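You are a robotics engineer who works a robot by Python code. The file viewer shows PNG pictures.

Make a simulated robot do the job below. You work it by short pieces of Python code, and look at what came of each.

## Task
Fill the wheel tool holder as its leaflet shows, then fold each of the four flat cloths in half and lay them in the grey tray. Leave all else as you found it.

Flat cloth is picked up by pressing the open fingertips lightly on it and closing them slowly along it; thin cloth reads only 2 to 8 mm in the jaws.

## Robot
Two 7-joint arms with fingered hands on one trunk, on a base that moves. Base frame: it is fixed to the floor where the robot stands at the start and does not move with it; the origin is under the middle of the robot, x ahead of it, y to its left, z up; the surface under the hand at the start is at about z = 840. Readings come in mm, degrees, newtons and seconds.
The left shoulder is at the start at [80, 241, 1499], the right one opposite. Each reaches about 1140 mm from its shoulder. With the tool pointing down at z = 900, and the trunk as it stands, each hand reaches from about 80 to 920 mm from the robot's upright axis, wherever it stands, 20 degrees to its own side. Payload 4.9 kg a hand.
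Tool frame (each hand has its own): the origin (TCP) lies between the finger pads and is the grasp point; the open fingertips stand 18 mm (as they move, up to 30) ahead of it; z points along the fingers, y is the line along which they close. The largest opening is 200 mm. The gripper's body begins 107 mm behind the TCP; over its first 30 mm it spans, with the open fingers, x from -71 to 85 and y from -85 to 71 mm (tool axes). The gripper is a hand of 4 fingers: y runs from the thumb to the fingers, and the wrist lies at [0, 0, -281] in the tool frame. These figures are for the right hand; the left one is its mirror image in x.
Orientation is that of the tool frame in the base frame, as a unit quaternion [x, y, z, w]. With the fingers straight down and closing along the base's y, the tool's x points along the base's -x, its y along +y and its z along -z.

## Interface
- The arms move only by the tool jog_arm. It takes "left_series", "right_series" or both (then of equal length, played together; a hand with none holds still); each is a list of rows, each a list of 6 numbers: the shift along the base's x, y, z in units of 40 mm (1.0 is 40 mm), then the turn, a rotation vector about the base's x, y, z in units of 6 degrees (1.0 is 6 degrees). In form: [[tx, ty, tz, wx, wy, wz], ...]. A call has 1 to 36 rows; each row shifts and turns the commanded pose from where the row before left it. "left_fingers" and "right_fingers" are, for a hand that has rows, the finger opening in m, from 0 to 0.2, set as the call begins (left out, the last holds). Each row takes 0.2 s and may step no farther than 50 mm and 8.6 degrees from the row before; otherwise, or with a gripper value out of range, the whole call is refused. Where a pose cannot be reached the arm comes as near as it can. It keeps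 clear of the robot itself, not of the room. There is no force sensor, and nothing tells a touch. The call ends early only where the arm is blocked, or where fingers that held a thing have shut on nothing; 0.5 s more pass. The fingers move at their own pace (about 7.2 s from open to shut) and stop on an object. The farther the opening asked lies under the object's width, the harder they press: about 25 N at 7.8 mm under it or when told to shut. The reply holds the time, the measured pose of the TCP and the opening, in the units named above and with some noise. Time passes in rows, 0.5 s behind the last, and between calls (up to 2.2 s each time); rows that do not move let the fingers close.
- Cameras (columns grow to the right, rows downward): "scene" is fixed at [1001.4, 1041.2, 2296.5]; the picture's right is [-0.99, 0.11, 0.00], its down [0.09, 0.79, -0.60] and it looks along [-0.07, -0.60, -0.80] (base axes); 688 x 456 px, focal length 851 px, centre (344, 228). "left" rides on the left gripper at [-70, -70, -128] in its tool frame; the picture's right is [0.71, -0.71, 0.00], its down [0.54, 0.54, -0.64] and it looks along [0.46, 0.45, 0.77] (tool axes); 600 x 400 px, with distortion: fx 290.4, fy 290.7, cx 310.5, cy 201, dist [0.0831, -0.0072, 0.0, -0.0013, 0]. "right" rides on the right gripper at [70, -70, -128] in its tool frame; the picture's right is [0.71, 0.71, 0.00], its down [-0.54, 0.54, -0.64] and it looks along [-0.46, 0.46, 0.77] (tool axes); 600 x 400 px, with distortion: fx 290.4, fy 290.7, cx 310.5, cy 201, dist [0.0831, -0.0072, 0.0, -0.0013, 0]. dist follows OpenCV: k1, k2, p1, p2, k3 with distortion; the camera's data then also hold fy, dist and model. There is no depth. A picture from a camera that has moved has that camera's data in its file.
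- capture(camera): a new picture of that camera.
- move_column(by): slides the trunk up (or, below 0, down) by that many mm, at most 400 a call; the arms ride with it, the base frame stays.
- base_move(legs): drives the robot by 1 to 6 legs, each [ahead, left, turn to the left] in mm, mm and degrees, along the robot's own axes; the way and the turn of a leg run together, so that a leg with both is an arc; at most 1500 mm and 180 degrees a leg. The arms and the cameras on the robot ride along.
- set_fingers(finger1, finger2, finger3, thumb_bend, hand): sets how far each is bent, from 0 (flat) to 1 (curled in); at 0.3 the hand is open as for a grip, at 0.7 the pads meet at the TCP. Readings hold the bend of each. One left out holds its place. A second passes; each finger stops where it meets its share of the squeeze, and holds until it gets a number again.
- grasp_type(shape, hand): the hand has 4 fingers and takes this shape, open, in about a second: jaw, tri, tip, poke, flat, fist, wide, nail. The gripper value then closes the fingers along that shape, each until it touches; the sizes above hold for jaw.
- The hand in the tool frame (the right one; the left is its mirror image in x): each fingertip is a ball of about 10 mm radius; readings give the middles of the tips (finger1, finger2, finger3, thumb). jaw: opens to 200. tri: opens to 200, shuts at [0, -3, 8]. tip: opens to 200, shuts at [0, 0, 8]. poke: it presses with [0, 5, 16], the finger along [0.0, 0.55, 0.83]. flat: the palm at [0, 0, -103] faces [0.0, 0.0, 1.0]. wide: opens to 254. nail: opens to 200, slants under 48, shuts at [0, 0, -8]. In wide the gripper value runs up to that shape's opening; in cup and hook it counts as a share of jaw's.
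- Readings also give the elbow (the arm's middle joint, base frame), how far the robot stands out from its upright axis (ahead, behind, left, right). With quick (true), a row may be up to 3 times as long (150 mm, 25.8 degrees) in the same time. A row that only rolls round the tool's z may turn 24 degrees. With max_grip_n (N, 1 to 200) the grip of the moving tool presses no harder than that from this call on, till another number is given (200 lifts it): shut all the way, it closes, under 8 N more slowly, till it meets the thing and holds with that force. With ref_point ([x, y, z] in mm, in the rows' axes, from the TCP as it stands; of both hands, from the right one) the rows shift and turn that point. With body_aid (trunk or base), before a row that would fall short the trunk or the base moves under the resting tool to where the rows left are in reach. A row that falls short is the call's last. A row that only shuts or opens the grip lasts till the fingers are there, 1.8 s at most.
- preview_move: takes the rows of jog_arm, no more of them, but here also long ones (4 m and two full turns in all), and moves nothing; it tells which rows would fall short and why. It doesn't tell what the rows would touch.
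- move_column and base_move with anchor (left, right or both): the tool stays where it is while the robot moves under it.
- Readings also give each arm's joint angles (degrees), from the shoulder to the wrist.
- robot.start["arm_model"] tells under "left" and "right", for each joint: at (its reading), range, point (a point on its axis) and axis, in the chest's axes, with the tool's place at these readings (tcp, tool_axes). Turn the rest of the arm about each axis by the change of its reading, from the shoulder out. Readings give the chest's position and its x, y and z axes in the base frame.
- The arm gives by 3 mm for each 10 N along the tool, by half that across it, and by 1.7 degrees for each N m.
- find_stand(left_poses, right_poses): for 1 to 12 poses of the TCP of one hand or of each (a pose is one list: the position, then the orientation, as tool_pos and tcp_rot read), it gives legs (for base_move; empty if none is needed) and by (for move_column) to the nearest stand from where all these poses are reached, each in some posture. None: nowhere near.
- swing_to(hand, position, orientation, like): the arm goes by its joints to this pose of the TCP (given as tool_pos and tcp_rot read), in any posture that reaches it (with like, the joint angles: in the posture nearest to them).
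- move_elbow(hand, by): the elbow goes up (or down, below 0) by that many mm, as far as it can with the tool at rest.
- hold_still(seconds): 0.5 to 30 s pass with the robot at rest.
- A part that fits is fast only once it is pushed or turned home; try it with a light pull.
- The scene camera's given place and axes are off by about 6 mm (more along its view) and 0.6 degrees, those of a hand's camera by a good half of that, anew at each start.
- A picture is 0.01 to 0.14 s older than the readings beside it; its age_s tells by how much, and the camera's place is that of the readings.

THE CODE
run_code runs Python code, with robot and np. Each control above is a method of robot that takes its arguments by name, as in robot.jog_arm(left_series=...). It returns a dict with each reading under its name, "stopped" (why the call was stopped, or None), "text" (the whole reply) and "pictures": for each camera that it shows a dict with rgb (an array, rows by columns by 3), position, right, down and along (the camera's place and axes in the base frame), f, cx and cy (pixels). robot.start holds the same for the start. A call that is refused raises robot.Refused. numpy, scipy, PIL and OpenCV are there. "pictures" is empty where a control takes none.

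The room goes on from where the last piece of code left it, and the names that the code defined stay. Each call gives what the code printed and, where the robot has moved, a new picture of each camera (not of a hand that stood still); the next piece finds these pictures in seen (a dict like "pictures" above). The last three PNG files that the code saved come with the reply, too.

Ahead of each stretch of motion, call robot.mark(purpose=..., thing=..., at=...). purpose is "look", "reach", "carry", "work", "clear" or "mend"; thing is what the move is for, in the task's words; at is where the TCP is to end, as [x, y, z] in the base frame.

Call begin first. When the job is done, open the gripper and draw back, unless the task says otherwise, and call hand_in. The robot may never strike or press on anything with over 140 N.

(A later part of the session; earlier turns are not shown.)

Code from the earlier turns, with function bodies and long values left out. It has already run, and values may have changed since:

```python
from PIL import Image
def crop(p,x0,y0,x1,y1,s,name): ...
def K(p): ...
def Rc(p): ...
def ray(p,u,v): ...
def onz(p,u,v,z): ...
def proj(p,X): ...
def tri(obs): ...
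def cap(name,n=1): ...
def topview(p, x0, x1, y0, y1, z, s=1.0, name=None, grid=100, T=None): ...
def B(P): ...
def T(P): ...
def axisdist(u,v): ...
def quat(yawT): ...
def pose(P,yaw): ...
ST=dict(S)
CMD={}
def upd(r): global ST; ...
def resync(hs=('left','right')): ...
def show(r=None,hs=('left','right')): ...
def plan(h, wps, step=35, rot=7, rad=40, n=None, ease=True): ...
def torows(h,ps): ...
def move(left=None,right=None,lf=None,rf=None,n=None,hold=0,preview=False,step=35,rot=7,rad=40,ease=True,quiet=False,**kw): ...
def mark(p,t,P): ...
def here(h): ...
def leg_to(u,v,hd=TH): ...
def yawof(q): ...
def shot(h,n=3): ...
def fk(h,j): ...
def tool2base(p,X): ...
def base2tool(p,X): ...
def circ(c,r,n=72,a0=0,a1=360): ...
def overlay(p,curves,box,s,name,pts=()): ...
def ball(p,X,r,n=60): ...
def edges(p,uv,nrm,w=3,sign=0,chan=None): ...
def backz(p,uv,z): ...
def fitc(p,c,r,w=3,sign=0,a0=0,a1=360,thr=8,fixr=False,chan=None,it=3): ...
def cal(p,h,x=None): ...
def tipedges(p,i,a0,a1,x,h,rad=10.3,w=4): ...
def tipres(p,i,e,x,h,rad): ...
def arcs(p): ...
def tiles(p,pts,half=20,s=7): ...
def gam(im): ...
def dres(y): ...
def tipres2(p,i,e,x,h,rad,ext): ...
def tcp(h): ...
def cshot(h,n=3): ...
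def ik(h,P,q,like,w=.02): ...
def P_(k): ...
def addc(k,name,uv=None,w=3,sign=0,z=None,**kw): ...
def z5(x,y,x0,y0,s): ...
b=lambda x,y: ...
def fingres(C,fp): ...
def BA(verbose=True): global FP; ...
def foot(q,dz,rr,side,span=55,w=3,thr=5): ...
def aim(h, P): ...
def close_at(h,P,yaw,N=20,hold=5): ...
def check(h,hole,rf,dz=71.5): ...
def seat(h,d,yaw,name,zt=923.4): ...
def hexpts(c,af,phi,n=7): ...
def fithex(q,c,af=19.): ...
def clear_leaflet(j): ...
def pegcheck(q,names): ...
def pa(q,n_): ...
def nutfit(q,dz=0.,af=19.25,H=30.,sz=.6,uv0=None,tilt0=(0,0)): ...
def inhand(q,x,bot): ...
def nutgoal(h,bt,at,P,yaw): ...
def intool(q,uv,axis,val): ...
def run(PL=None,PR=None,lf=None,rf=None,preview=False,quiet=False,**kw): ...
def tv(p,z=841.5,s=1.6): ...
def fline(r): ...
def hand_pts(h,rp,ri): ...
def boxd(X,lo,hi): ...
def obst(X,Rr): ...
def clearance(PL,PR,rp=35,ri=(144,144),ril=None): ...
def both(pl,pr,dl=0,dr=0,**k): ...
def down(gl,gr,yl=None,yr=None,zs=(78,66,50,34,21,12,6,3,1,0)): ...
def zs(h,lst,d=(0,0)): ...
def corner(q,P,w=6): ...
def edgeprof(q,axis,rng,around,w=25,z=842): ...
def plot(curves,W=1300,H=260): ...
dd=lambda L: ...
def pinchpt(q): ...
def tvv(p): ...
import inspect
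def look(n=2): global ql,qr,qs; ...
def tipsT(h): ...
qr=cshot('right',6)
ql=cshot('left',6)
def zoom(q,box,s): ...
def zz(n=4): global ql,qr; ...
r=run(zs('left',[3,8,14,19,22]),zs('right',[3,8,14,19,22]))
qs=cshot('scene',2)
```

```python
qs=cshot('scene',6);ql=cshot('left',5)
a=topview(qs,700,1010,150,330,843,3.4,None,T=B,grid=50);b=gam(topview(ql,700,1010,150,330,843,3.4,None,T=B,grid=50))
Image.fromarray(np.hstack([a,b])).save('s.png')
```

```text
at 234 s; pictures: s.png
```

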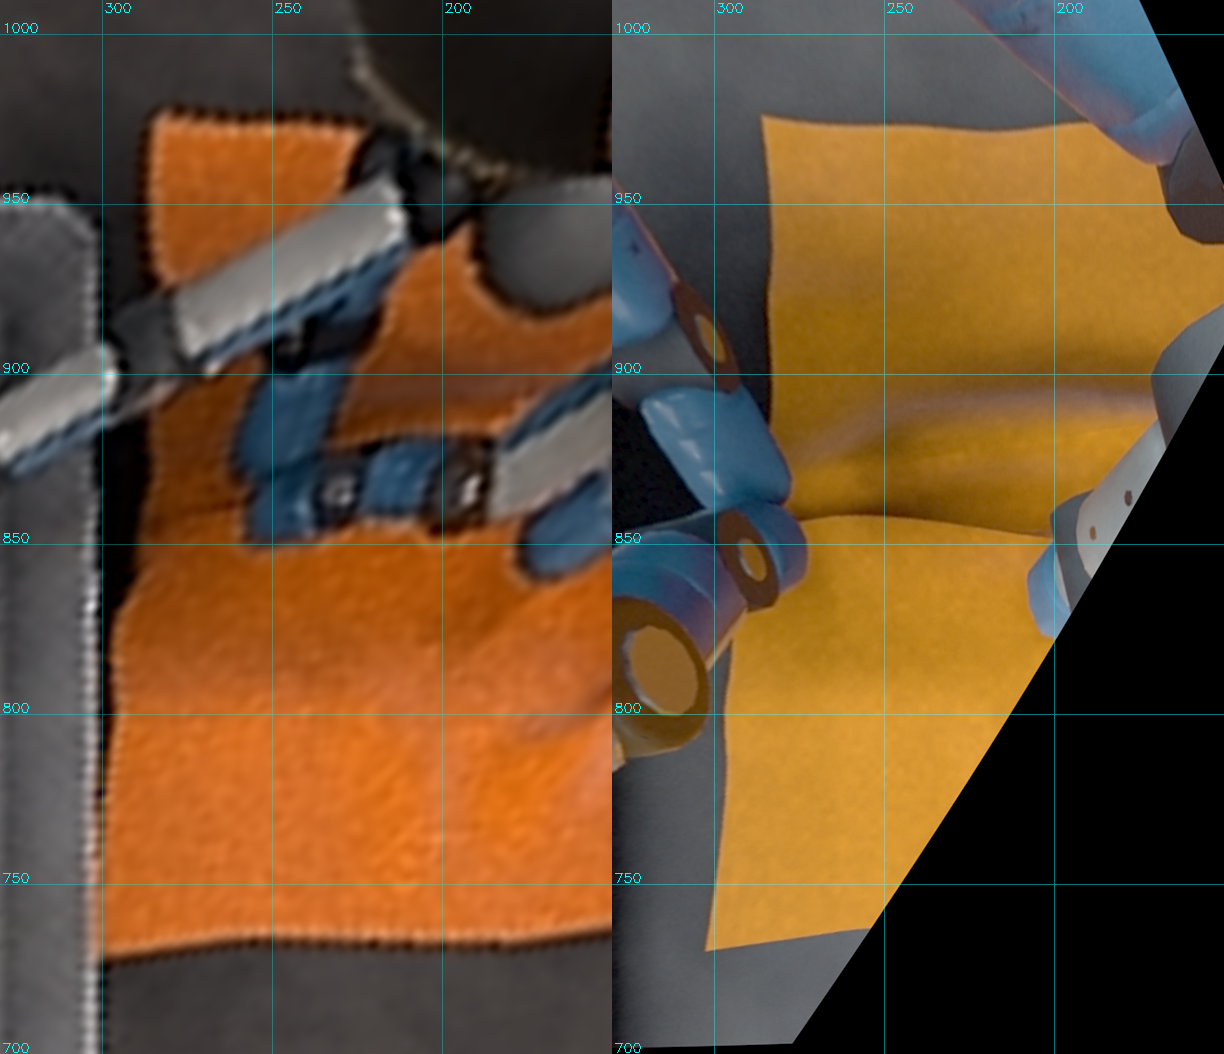

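```python
gl=np.array([853.,263,858.4])
for y in(-77,-74,-72):
    PL=[(B(np.array([850,269,883.])),quat(y)),(B(gl+[0,0,12]),quat(y)),(B(gl),quat(y))];PR=[CMD['right']]*3
    clearance(PL,PR,rp=35,ri=(116,116),ril=(146,146));clearance(PL,PR,rp=10,ri=(116,116),ril=(146,146));clearance(PL,PR,rp=10,ri=(116,116),ril=(116,116))
```

```text
{'l_tray': (34, 2), 'hands': (13, 1)}
{'l_tray': (34, 2), 'hands': (14, 1)}
{'l_tray': (23, 2), 'hands': (14, 0)}
{'l_tray': (33, 2), 'hands': (13, 1)}
{'l_tray': (33, 2), 'hands': (13, 2)}
{'l_tray': (22, 2), 'hands': (13, 2)}
{'l_tray': (32, 2), 'hands': (10, 2)}
{'l_tray': (32, 2), 'hands': (10, 2)}
{'l_tray': (21, 2), 'hands': (10, 2)}
at 234 s; pictures: none, as the robot has not moved
```

```python
mark('mend','orange cloth',[853,263,858])
p0=here('left');q0=quat(-76.5)
PL=[(B(p0+(gl+[0,0,14]-p0)*a),q0) for a in np.linspace(0,1,9)[1:]]+[(B(gl+[0,0,z]),q0) for z in(9,5,2,.5,0)]
r=run(PL,None,lf=50)
print(tipsT('left')[[1,3]])
zz()
```

```text
t 236.5 stopped None
left T [853.5 263.2 859.6] cmd [853.  263.  858.4] yaw/tilt [-76.6   0.1] open 51.1 elbow [ 618.5  556.1 1329. ] j [23.1, 69.8, -111.4, 74.0, 74.4, -64.7, 72.0]
   tips [[-143.0, 0.0, -11.6], [0.0, 34.4, 7.8], [146.6, 0.3, -13.0], [0.2, -34.8, 7.8]] [0.0, 0.6, 0.0, 0.6]
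[[887.  271.2 851.9]
 [819.6 255.3 851.7]]
at 237 s; pictures: scene, left, z.png
```

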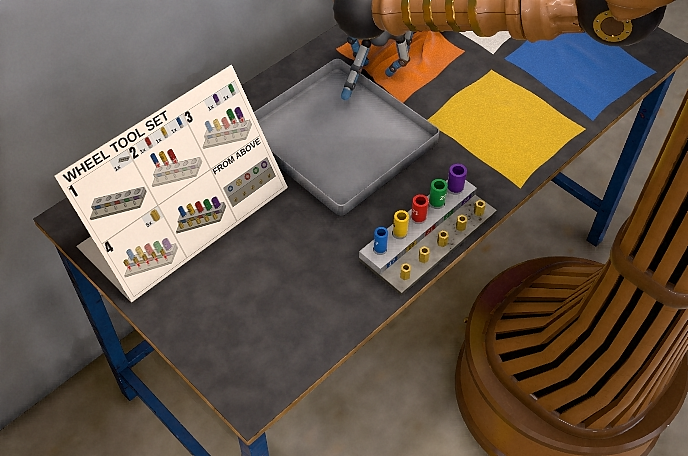

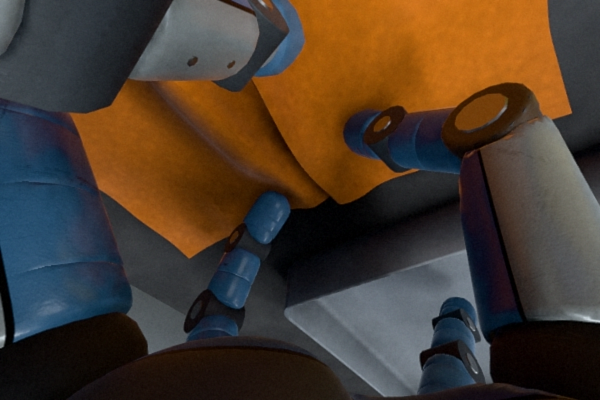

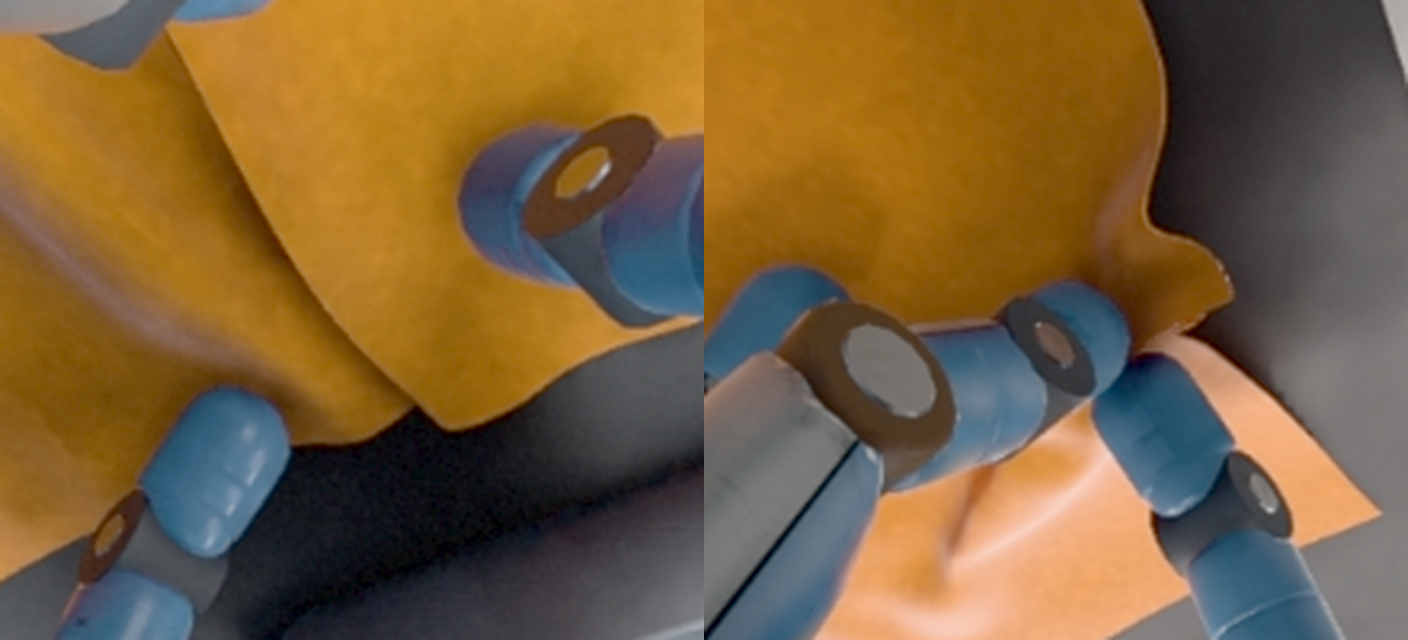

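```python
mark('work','orange cloth',[853,263,858])
r=upd(robot.set_fingers(finger1=0,finger3=0,finger2=.72,thumb_bend=.72,hand='left'))
show(r,['left']);print(tipsT('left')[[1,3]])
def gap():
    return [round(float(np.linalg.norm(np.array(ST[h+'_fingertips'])[1]-ST[h+'_fingertips'][3])),1) for h in('left','right')]
print(gap())
```

```text
t 237.8 stopped None
left T [848.6 261.7 864.7] cmd [853.  263.  858.4] yaw/tilt [-76.7   1.3] open 132.9 elbow [ 619.3  555.5 1330. ] j [22.9, 69.8, -110.8, 73.4, 76.2, -65.7, 70.5]
   tips [[-143.0, 0.0, -11.6], [0.0, 21.1, 9.9], [152.7, -0.3, -20.2], [-0.4, -25.6, 14.6]] [0.0, 0.65, 0.0, 0.7]
[[868.9 266.5 854.3]
 [823.5 255.3 850.7]]
[46.9, 18.3]
at 238 s; pictures: scene, left
```

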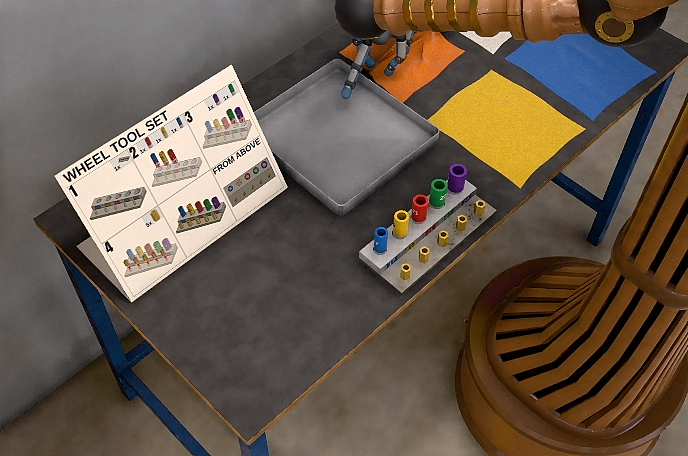

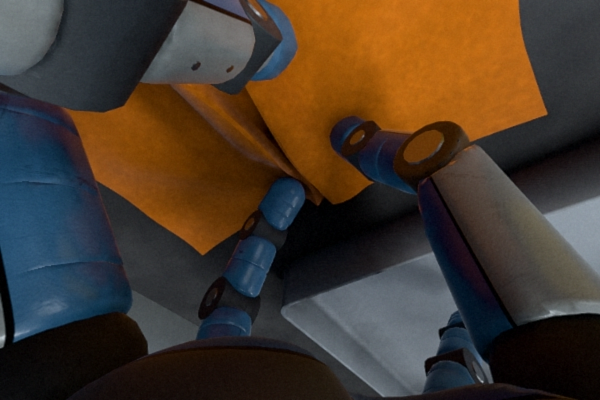

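```python
upd(robot.capture(camera='left'));show(None,['left']);print(tipsT('left')[[1,3]],gap())
qs=cshot('scene',2);Image.fromarray(topview(qs,660,1050,-20,380,841.5,2.2,None,T=B,grid=50)).save('s.png')
zz()
```

```text
left T [848.6 261.7 864.7] cmd [853.  263.  858.4] yaw/tilt [-76.7   1.3] open 132.9 elbow [ 619.3  555.5 1330. ] j [22.9, 69.8, -110.8, 73.4, 76.2, -65.7, 70.5]
   tips [[-143.0, 0.0, -11.6], [0.0, 21.1, 9.9], [152.7, -0.3, -20.2], [-0.4, -25.6, 14.6]] [0.0, 0.65, 0.0, 0.7]
[[868.9 266.5 854.3]
 [823.5 255.3 850.7]] [46.9, 18.3]
at 239 s; pictures: s.png, z.png
```

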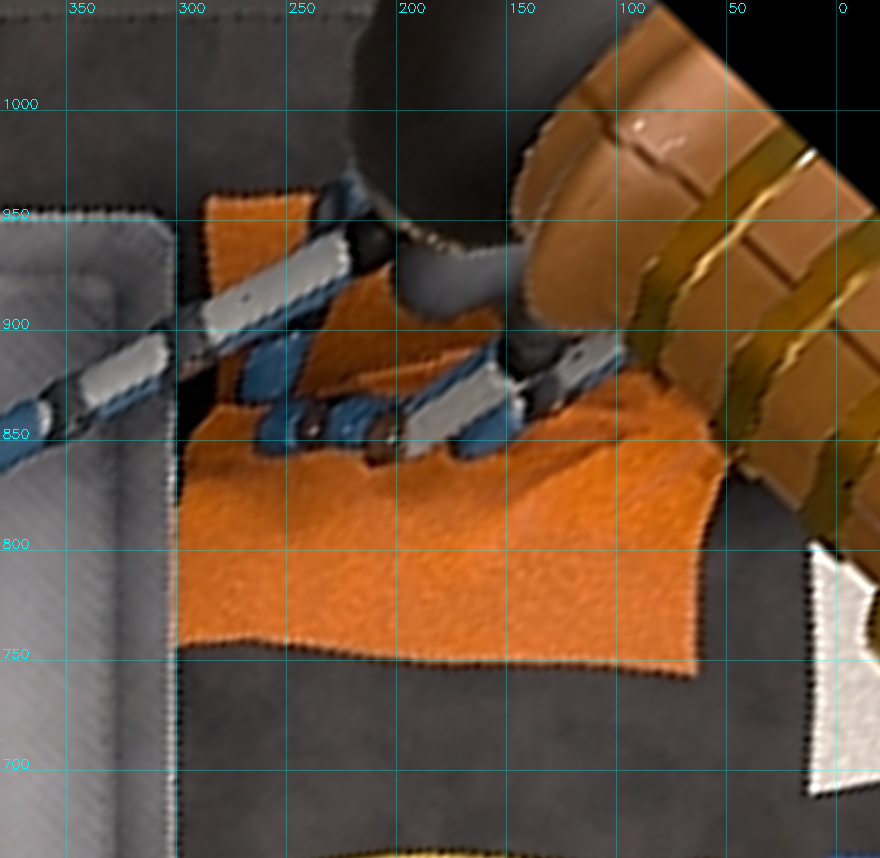

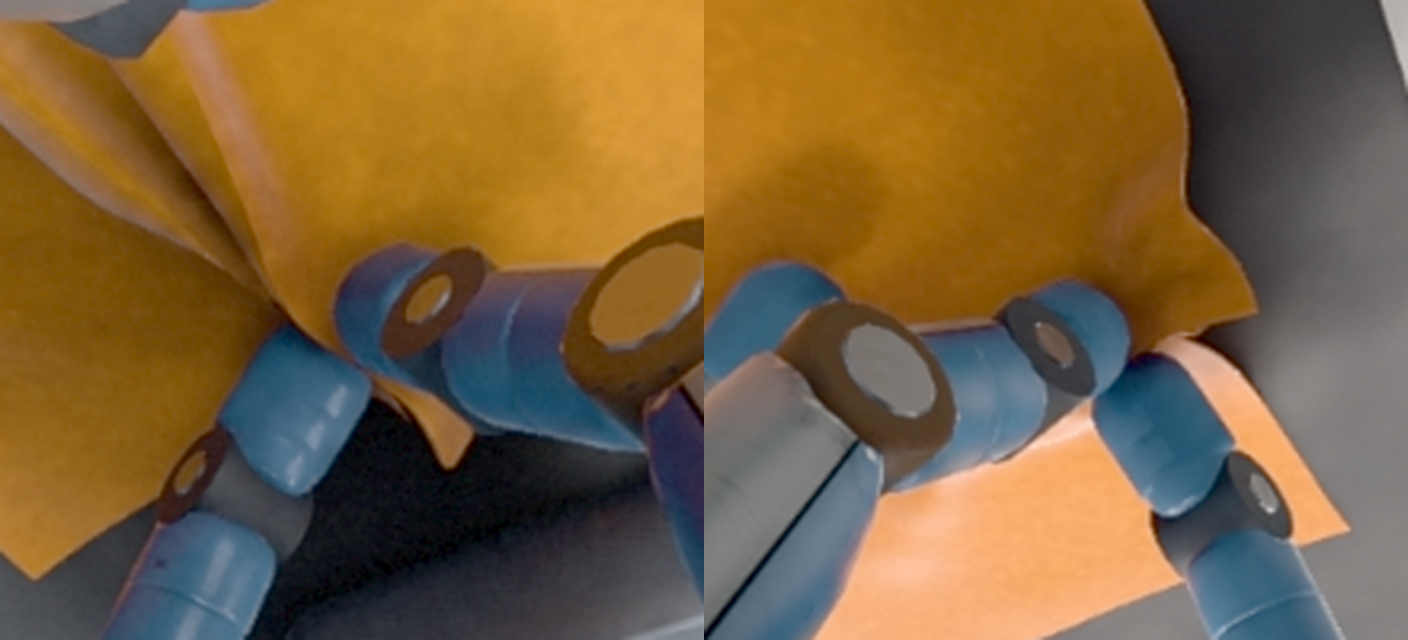

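```python
r=upd(robot.set_fingers(finger1=0,finger3=0,hand='right'))
r=upd(robot.set_fingers(finger1=0,finger3=0,finger2=.78,thumb_bend=.78,hand='left'))
show(r);print(gap(),tipsT('left')[[1,3]],tipsT('right')[[1,3]])
for rr in(35,45,60,144): print(rr,np.round(fline(rr)).tolist())
zz()
```

```text
t 240.7 stopped None
left T [853.7 262.8 860.2] cmd [853.  263.  858.4] yaw/tilt [-76.6   0.2] open 129.5 elbow [ 618.5  556.1 1329. ] j [23.1, 69.8, -111.4, 74.0, 74.3, -64.7, 72.0]
   tips [[-143.3, -0.3, -10.9], [1.0, 14.2, 8.2], [152.7, -0.3, -20.2], [-0.3, -5.0, 3.8]] [0.0, 0.68, 0.0, 0.69]
right T [854.9  79.4 882.9] cmd [855.4  79.7 882.8] yaw/tilt [103.2   0.1] open 126.5 elbow [ 616.3 -208.5 1354. ] j [26.6, 73.4, -113.3, 77.7, 77.1, -64.4, -135.8]
   tips [[140.7, -0.3, -10.5], [0.0, 15.6, 6.7], [-140.0, 0.2, -10.4], [-0.6, -2.7, 7.4]] [0.0, 0.68, 0.02, 0.7]
[19.7, 18.3] [[867.3 267.1 852. ]
 [848.9 261.4 856.4]] [[839.7  75.8 876.2]
 [857.4  80.6 875.5]]
35 [[57.0, -112.0], [71.0, -48.0], [55.0, -10.0], [35.0, 8.0]]
45 [[57.0, -112.0], [75.0, -50.0], [63.0, -11.0], [45.0, 8.0]]
60 [[57.0, -112.0], [80.0, -51.0], [73.0, -13.0], [60.0, 8.0]]
144 [[57.0, -112.0], [99.0, -63.0], [126.0, -32.0], [144.0, -11.0]]
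at 241 s; pictures: scene, right, left, z.png
```

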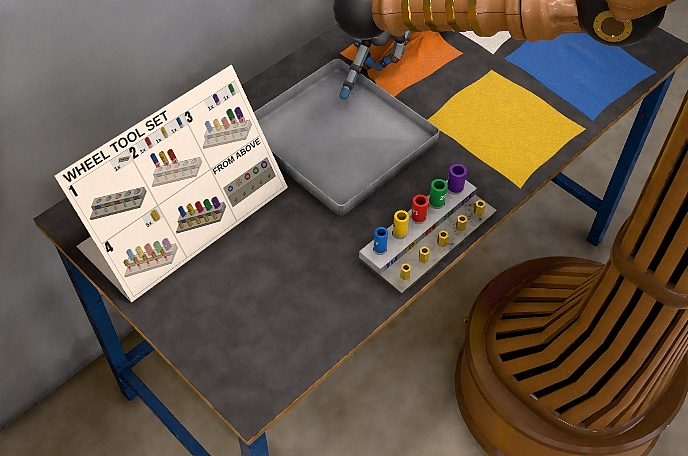

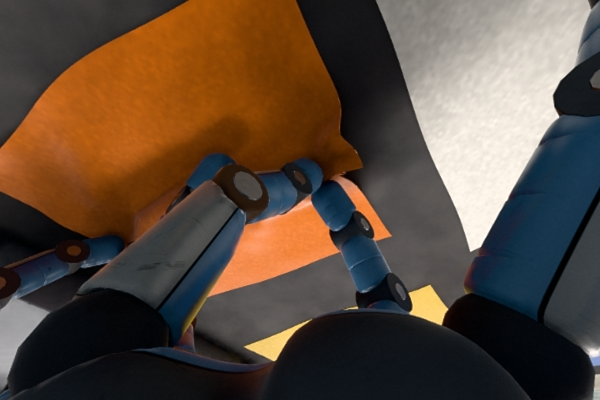

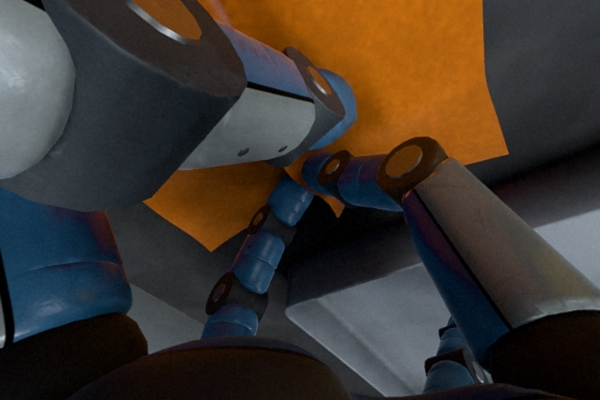

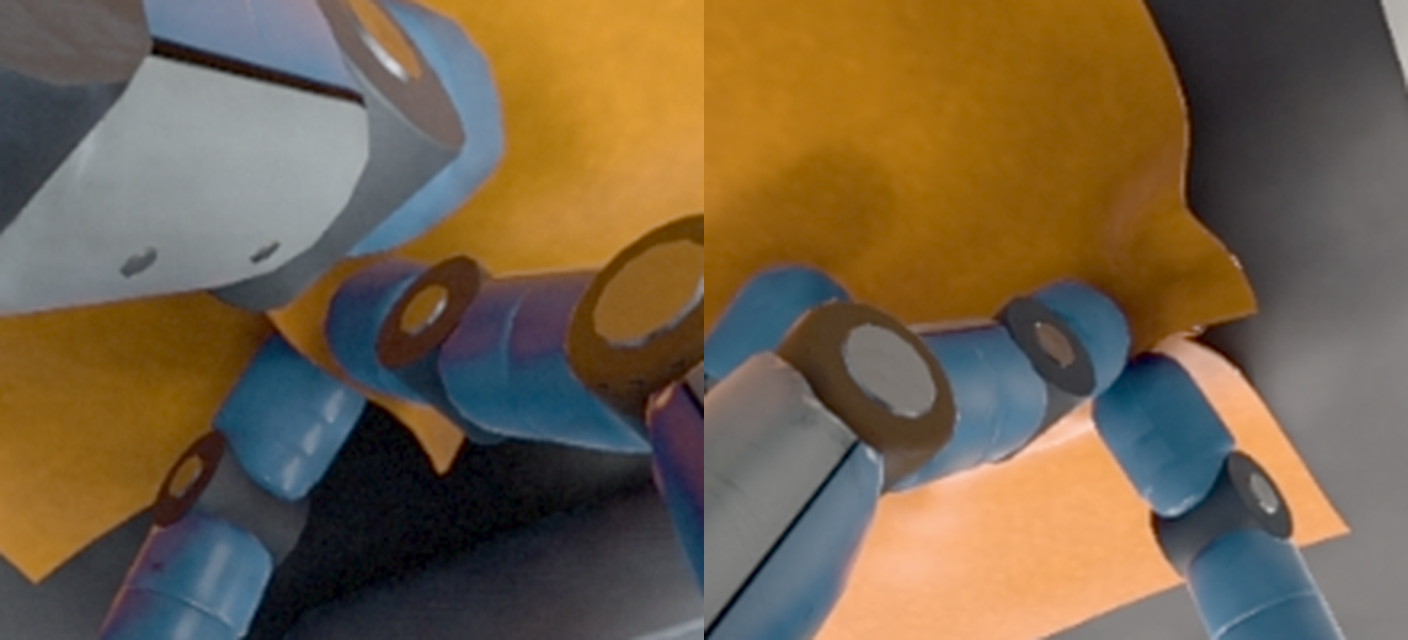

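```python
mark('carry','orange cloth',[857,285,1045])
PL,PR=both([([853,266,900],None),([853,268,990],None),([857,285,1045],None)],[([856,78,905],None),([858,72,990],None),([862,88,1045],None)],step=24,rad=30)
clearance(PL,PR,rp=10,ri=(142,142),ril=(145,152))
r=run(PL,PR);print(gap())
qs=cshot('scene',3);crop(qs,240,0,480,160,5,'s.png')
```

```text
{'l_tray': (40, 0), 'hands': (14, 0)}
t 243.1 stopped None
left T [ 857.3  284.9 1045.6] cmd [ 857.  285. 1045.] yaw/tilt [-76.6   0.1] open 129.5 elbow [ 625.2  618.3 1435. ] j [30.3, 83.3, -104.1, 90.3, 82.8, -75.8, 75.3]
   tips [[-143.3, -0.3, -10.9], [0.5, 16.1, 8.9], [152.7, -0.3, -20.2], [0.7, -3.5, 3.1]] [0.0, 0.68, 0.0, 0.71]
right T [ 862.1   88.9 1046.6] cmd [ 862.   88. 1045.] yaw/tilt [103.2   0.1] open 126.5 elbow [ 626.2 -238.  1444. ] j [29.8, 84.6, -105.3, 89.4, 84.4, -74.6, -132.2]
   tips [[140.7, -0.3, -10.5], [0.0, 15.6, 6.7], [-140.0, 0.2, -10.4], [-0.6, -2.7, 7.4]] [0.0, 0.68, 0.02, 0.7]
[20.4, 18.3]
at 243 s; pictures: scene, right, left, s.png
```

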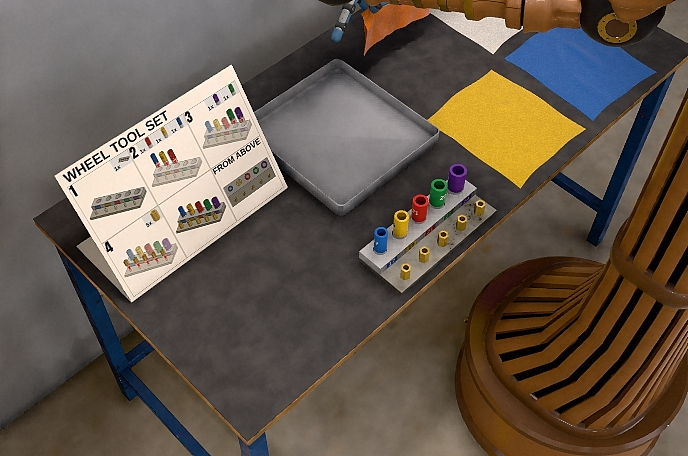

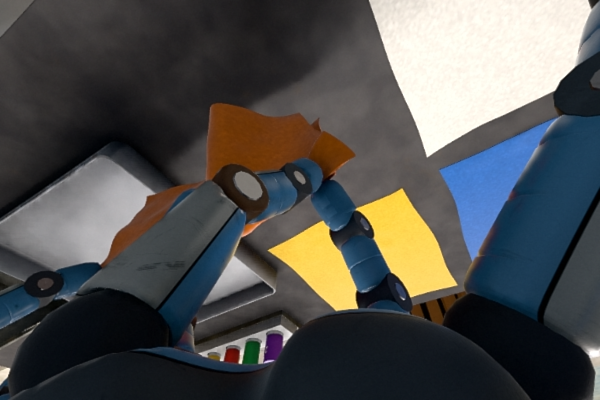

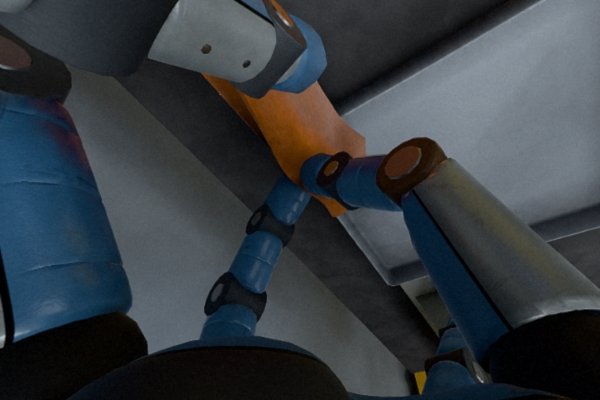

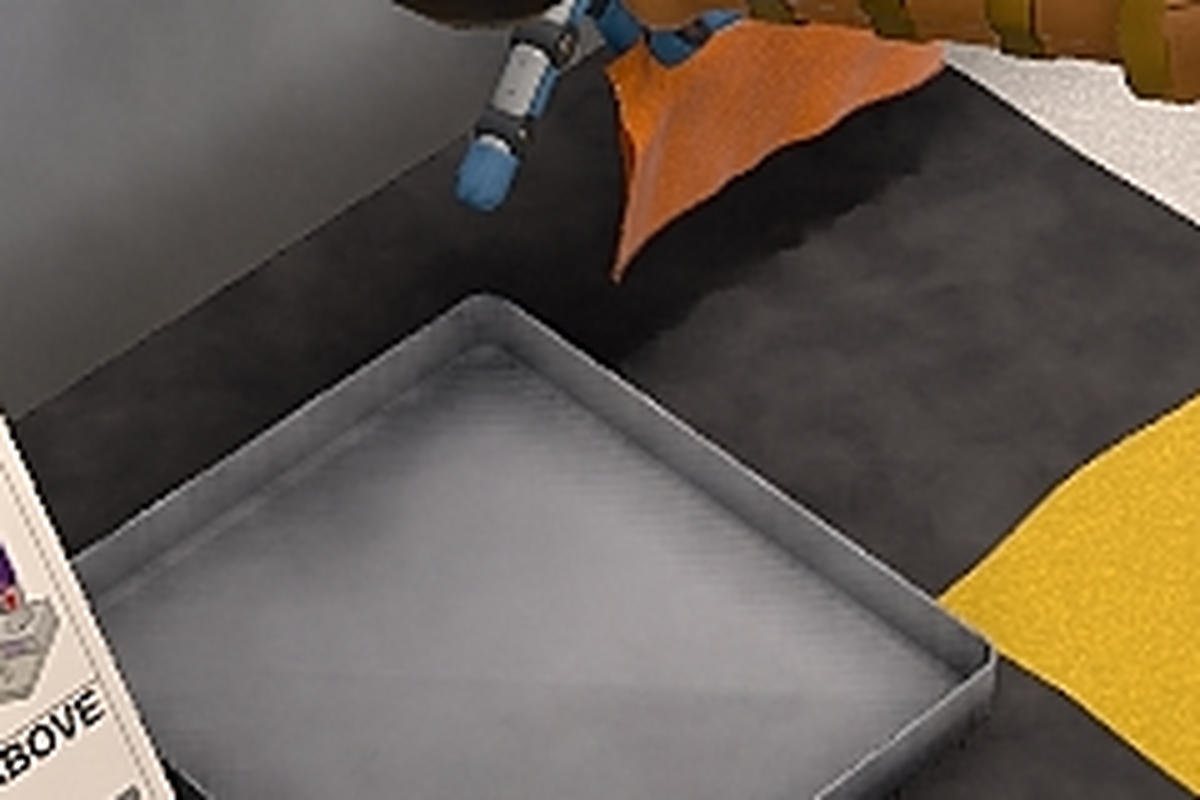

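```python
qs=cshot('scene',6);qr=cshot('right',3);ql=cshot('left',3)
print(T(onz(qs,287.5,187,840)),T(onz(qs,232.5,65,1103)))
Image.fromarray(topview(qs,540,1060,280,760,843,2,None,T=B,grid=50)).save('s.png')
Image.fromarray(gam(topview(qr,650,1020,-270,60,841.5,2.4,None,T=B,grid=50))).save('t.png')
crop(qs,200,40,320,210,6,'z.png')
for vL in(578,572):
    yl,yr=CMD['left'][1],CMD['right'][1]
    W=[(895,1045),(895,985),(790,872),(790,863),(760,865)]
    PL=[(B(np.array([u,vL,z])),yl) for u,z in W];PR=[(B(np.array([u+5,vL-198,z])),yr) for u,z in W]
    clearance(PL,PR,rp=10,ri=(142,142),ril=(42,145));clearance(PL,PR,rp=25,ri=(142,142),ril=(42,145))
```

```text
[727.5 671.6 840. ] [ 873.1  673.9 1103. ]
{'l_tray': (-6, 3), 'l_leaflet': (13, 2), 'r_tray': (25, 4), 'hands': (17, 4)}
{'l_tray': (-6, 3), 'l_leaflet': (13, 2), 'r_tray': (22, 3), 'hands': (17, 4)}
{'l_tray': (0, 3), 'l_leaflet': (19, 2), 'r_tray': (19, 3), 'hands': (17, 4)}
{'l_tray': (0, 3), 'l_leaflet': (19, 2), 'r_tray': (17, 4), 'hands': (17, 4)}
at 244 s; pictures: s.png, t.png, z.png
```

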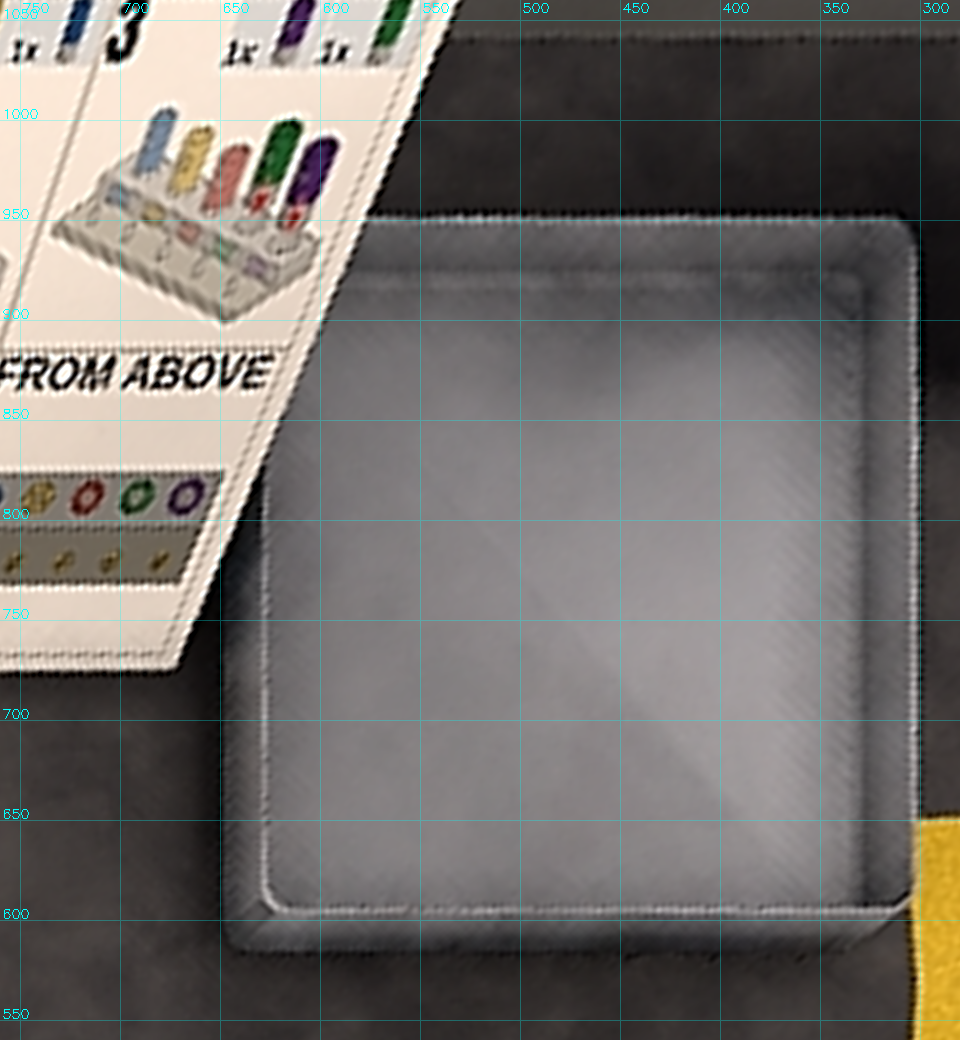

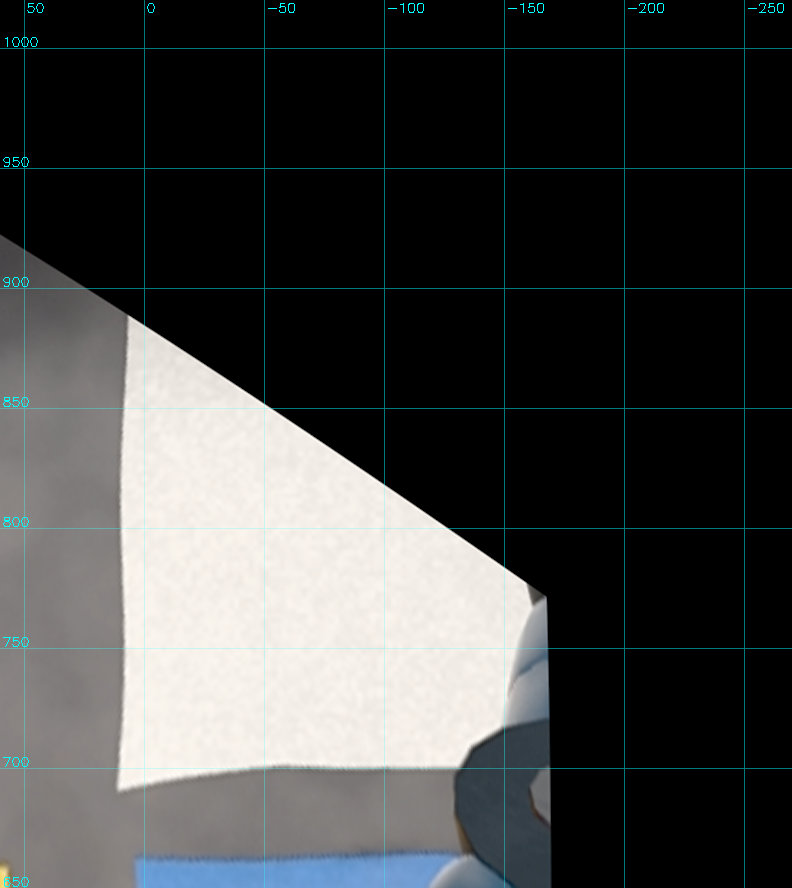

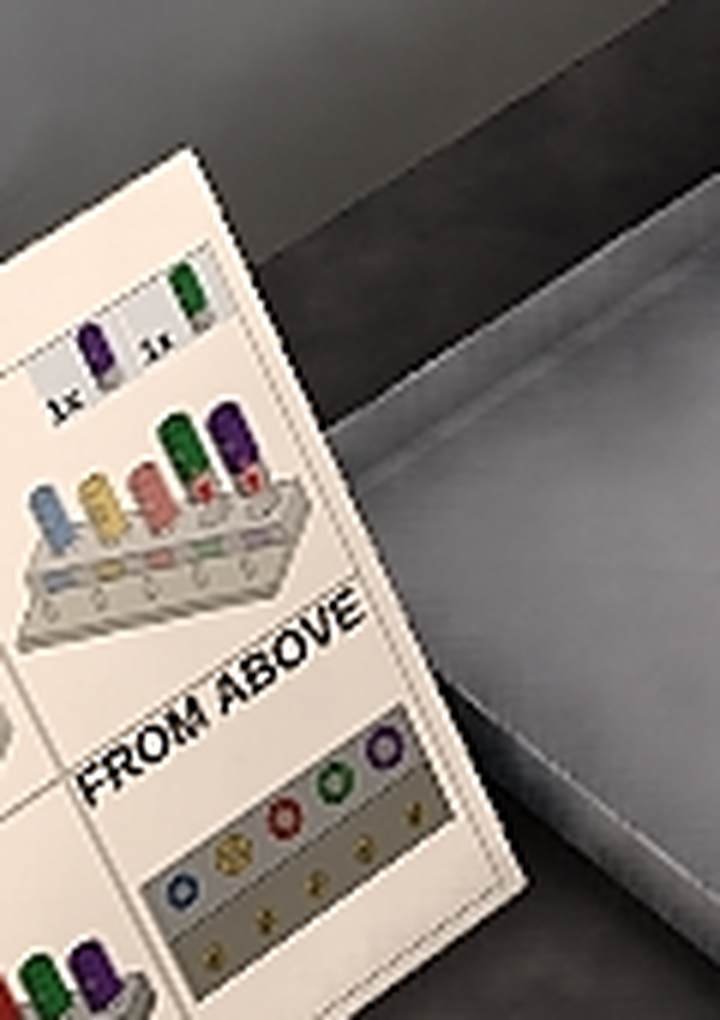

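```python
src=inspect.getsource(obst).replace('677-X','672-X');exec(src)
mark('carry','orange cloth',[790,570,868])
r=upd(robot.set_fingers(finger3=.61,hand='left'));show(r,['left'])
PL,PR=both([([880,490,1045],None)],[([886,293,1045],None)],step=22)
clearance(PL,PR,rp=10,ri=(142,142),ril=(145,145))
r=run(PL,PR);print(gap())
qs=cshot('scene',3);crop(qs,220,0,460,160,5,'s.png')
```

```text
t 245.3 stopped None
left T [ 857.3  284.9 1045.6] cmd [ 857.  285. 1045.] yaw/tilt [-76.6   0.1] open 129.5 elbow [ 625.2  618.3 1435. ] j [30.2, 83.4, -104.1, 90.3, 82.8, -75.8, 75.3]
   tips [[-143.3, -0.3, -10.9], [0.5, 16.1, 8.9], [115.1, 0.0, 8.2], [0.7, -3.5, 3.1]] [0.0, 0.68, 0.26, 0.71]
{'l_leaflet': (29, 11), 'hands': (16, 11)}
t 248.2 stopped None
left T [ 880.2  491.7 1044.7] cmd [ 880.  490. 1045.] yaw/tilt [-76.6   0.2] open 129.5 elbow [ 553.9  728.4 1448. ] j [47.1, 85.0, -106.0, 88.3, 85.2, -73.6, 56.2]
   tips [[-143.3, -0.3, -10.9], [0.5, 16.1, 8.9], [43.8, 0.0, 14.4], [0.2, -3.1, 2.9]] [0.0, 0.68, 0.55, 0.71]
right T [ 885.8  295.  1046.6] cmd [ 886.  293. 1045.] yaw/tilt [103.2   0.3] open 126.5 elbow [ 665.   -48.7 1431. ] j [4.7, 82.4, -101.6, 67.5, 87.2, -76.3, -129.4]
   tips [[140.7, -0.3, -10.5], [0.0, 15.6, 6.7], [-140.0, 0.2, -10.4], [-0.6, -2.7, 7.4]] [0.0, 0.68, 0.01, 0.7]
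[20.1, 18.3]
at 248 s; pictures: scene, right, left, s.png
```

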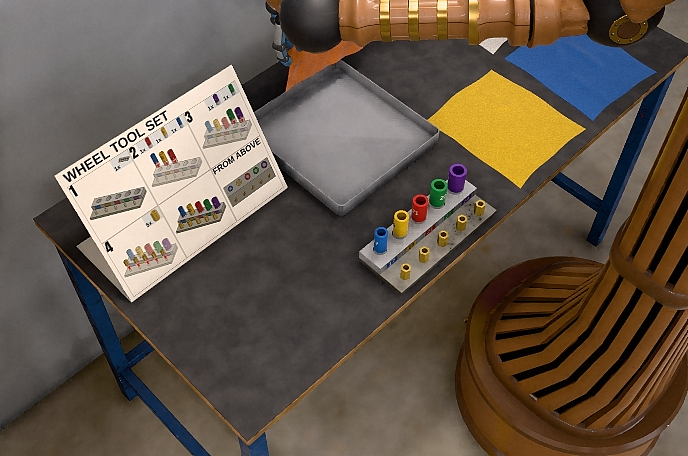

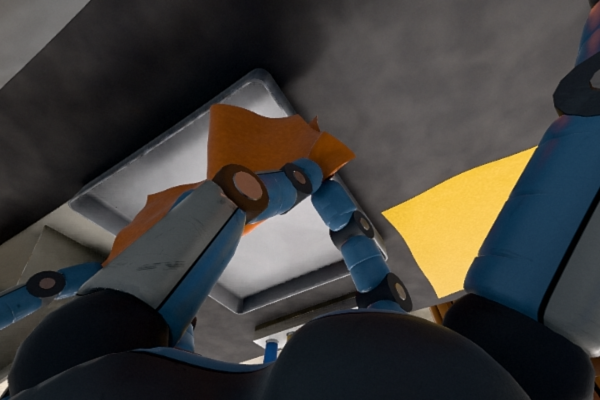

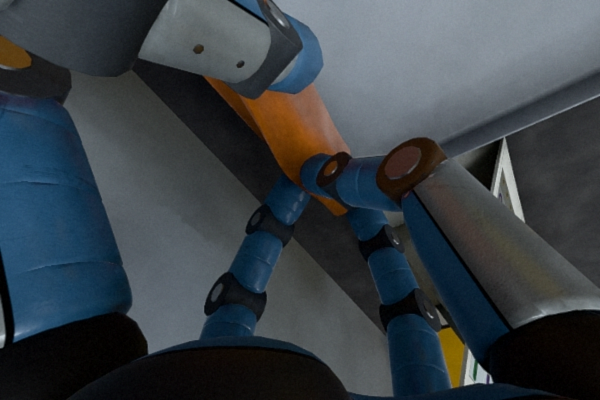

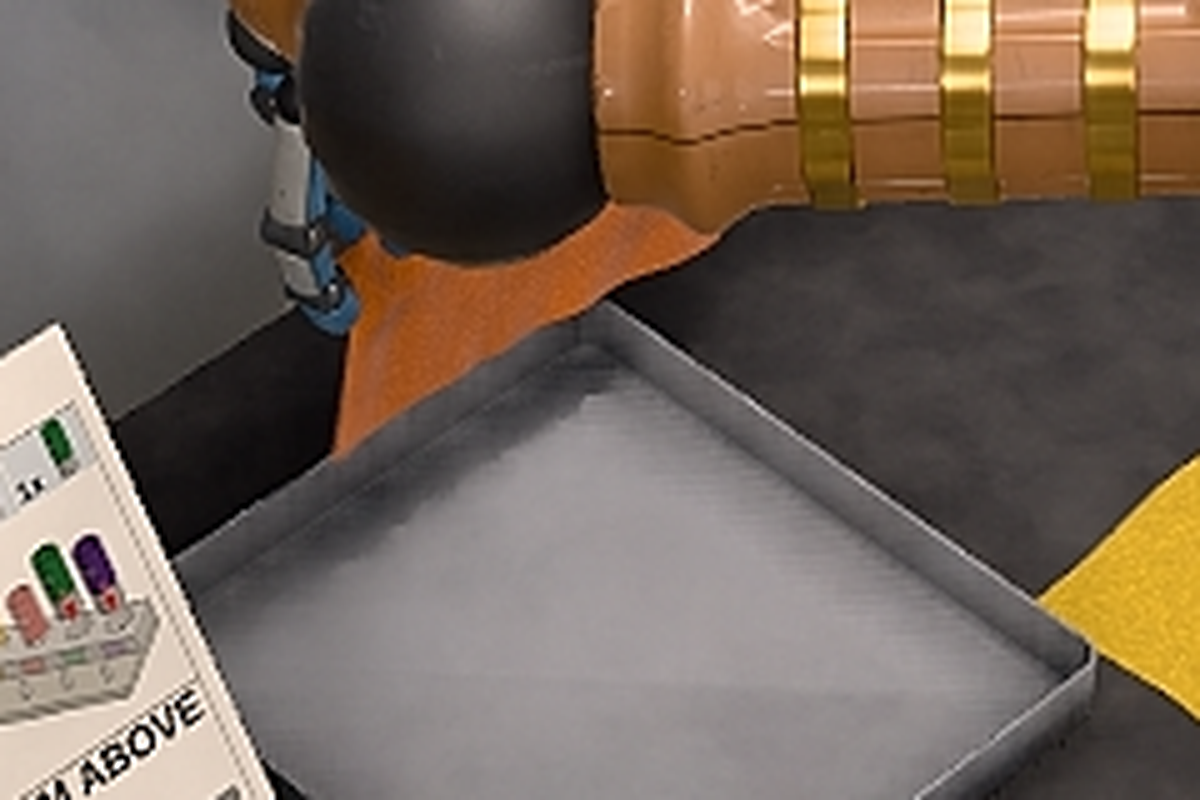

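```python
qr=cshot('right',5);ql=cshot('left',5);qs=cshot('scene',5)
print(gap(),np.round(ql['tips'],1))
pr_=pinchpt(qr);pl_=pinchpt(ql);print(pl_,pr_)
for px in[(212,103),(316,118),(354,156),(148,196),(248,233)]:
    print(px,[np.round(T(onz(qr,*px,z))-pr_).tolist() for z in(1030,980,950,930,910)])
for px in[(287,92),(364,46)]:
    print(px,[np.round(T(onz(qs,*px,z))-pl_).tolist() for z in(950,930,910,890)])
Image.fromarray(zoom(qr,(80,50,400,300),4)).save('z.png')
```

```text
[20.1, 18.3] [[-143.3   -0.3  -10.9]
 [   0.5   16.1    8.9]
 [  43.8    0.    14.4]
 [   0.2   -3.1    2.9]]
[ 885.2  493.2 1039. ] [ 879.6  293.8 1039.5]
(212, 103) [[69.0, 21.0, -9.0], [61.0, 46.0, -59.0], [57.0, 61.0, -89.0], [54.0, 71.0, -109.0], [50.0, 81.0, -129.0]]
(316, 118) [[34.0, -21.0, -9.0], [14.0, -10.0, -59.0], [3.0, -3.0, -89.0], [-5.0, 1.0, -109.0], [-13.0, 5.0, -129.0]]
(354, 156) [[2.0, -28.0, -9.0], [-29.0, -19.0, -59.0], [-47.0, -14.0, -89.0], [-59.0, -10.0, -109.0], [-71.0, -7.0, -129.0]]
(148, 196) [[45.0, 101.0, -9.0], [29.0, 152.0, -59.0], [20.0, 182.0, -89.0], [14.0, 203.0, -109.0], [7.0, 223.0, -129.0]]
(248, 233) [[-16.0, 69.0, -9.0], [-52.0, 109.0, -59.0], [-74.0, 134.0, -89.0], [-88.0, 150.0, -109.0], [-103.0, 166.0, -129.0]]
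(287, 92) [[-25.0, 53.0, -89.0], [-9.0, 40.0, -109.0], [7.0, 26.0, -129.0], [23.0, 13.0, -149.0]]
(364, 46) [[-37.0, -179.0, -89.0], [-21.0, -195.0, -109.0], [-5.0, -212.0, -129.0], [11.0, -229.0, -149.0]]
at 250 s; pictures: z.png
```

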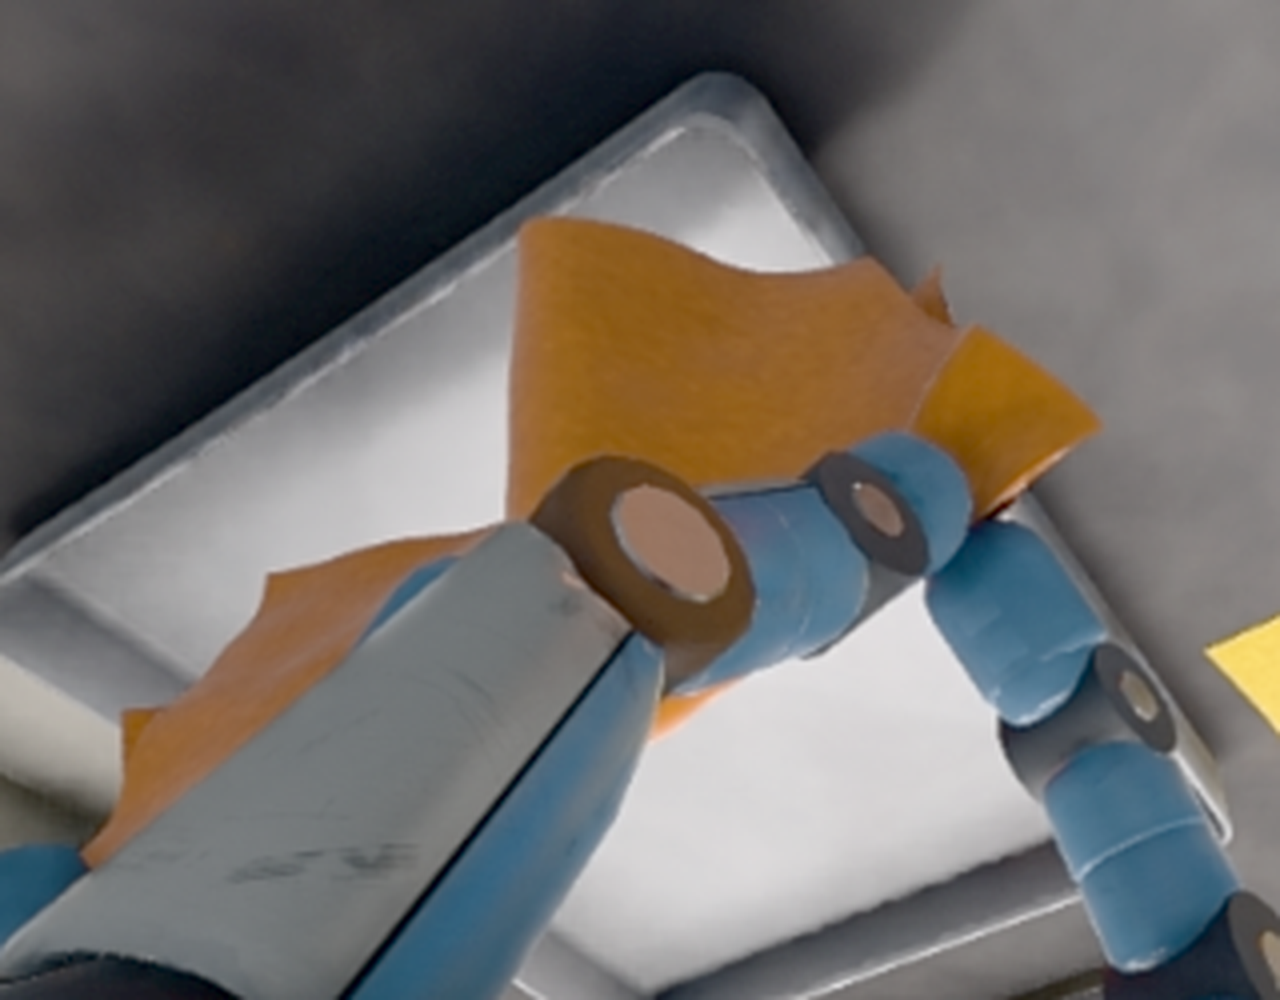

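```python
def lay(W,vL,vR,du=0,step=18,rad=25):
    return both([([u,vL,z],None) for u,z in W],[([u+du,vR,z-1],None) for u,z in W],step=step,rad=rad)
PL,PR=lay([(884,1028),(882,985),(772,874),(767,870)],568,366,du=11,step=17)
print(np.round([T(p[0]) for p in PL]).tolist())
clearance(PL,PR,rp=10,ri=(142,142),ril=(35,145))
run(PL,PR,preview=True)
```

```text
[[880.0, 495.0, 1044.0], [881.0, 506.0, 1041.0], [882.0, 523.0, 1038.0], [883.0, 539.0, 1034.0], [883.0, 555.0, 1030.0], [883.0, 565.0, 1021.0], [883.0, 568.0, 1007.0], [880.0, 568.0, 991.0], [873.0, 568.0, 977.0], [862.0, 568.0, 965.0], [850.0, 568.0, 953.0], [838.0, 568.0, 941.0], [827.0, 568.0, 929.0], [815.0, 568.0, 917.0], [803.0, 568.0, 905.0], [791.0, 568.0, 893.0], [779.0, 568.0, 881.0], [771.0, 568.0, 874.0], [767.0, 568.0, 870.0]]
{'l_tray': (10, 18), 'l_leaflet': (21, 13), 'r_tray': (12, 18), 'hands': (12, 18)}
every row is in reach
left fingertips at the last pose, as now bent (base frame): [[831.0, -367.0, 881.0], [932.0, -265.0, 861.0], [941.0, -229.0, 861.0], [918.0, -253.0, 867.0]]
right fingertips at the last pose, as now bent (base frame): [[679.0, -497.0, 879.0], [755.0, -377.0, 862.0], [855.0, -278.0, 879.0], [769.0, -389.0, 862.0]]
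at 250 s; pictures: scene
```

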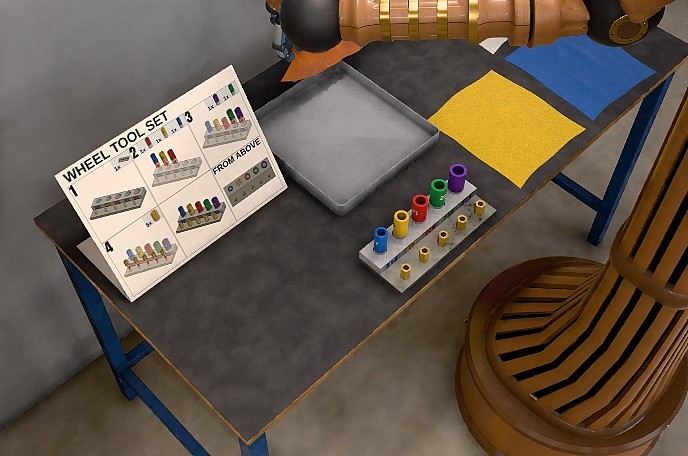

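```python
mark('carry','orange cloth',[767,568,870])
r=run(PL,PR);print(gap())
def traylook(n=3):
    global qs,ql,qr
    qs=cshot('scene',n);ql=cshot('left',2);qr=cshot('right',2)
    Image.fromarray(topview(qs,560,980,280,700,846,2.2,None,T=B,grid=50)).save('s.png')
    Image.fromarray(np.hstack([gam(topview(q,570,950,310,670,846,2,None,T=B,grid=50)) for q in(ql,qr)])).save('t.png')
traylook()
```

```text
t 254.4 stopped None
left T [767.1 568.8 869.8] cmd [767. 568. 870.] yaw/tilt [-76.6   0.1] open 129.5 elbow [ 468.6  778.5 1358. ] j [59.6, 74.4, -119.6, 92.7, 70.6, -62.2, 55.6]
   tips [[-143.3, -0.3, -10.9], [-1.2, 16.3, 8.7], [33.9, 0.3, 9.0], [-0.1, -1.3, 1.0]] [0.0, 0.67, 0.61, 0.73]
right T [777.4 368.4 870.1] cmd [778. 366. 869.] yaw/tilt [103.2   0.1] open 126.5 elbow [ 633.3   17.9 1334. ] j [-4.4, 70.2, -108.6, 64.4, 78.7, -65.1, -118.7]
   tips [[140.7, -0.3, -10.5], [0.0, 15.6, 6.7], [-140.0, 0.2, -10.4], [-0.6, -2.7, 7.4]] [0.0, 0.68, 0.01, 0.7]
[19.2, 18.3]
at 254 s; pictures: scene, right, left, s.png, t.png
```

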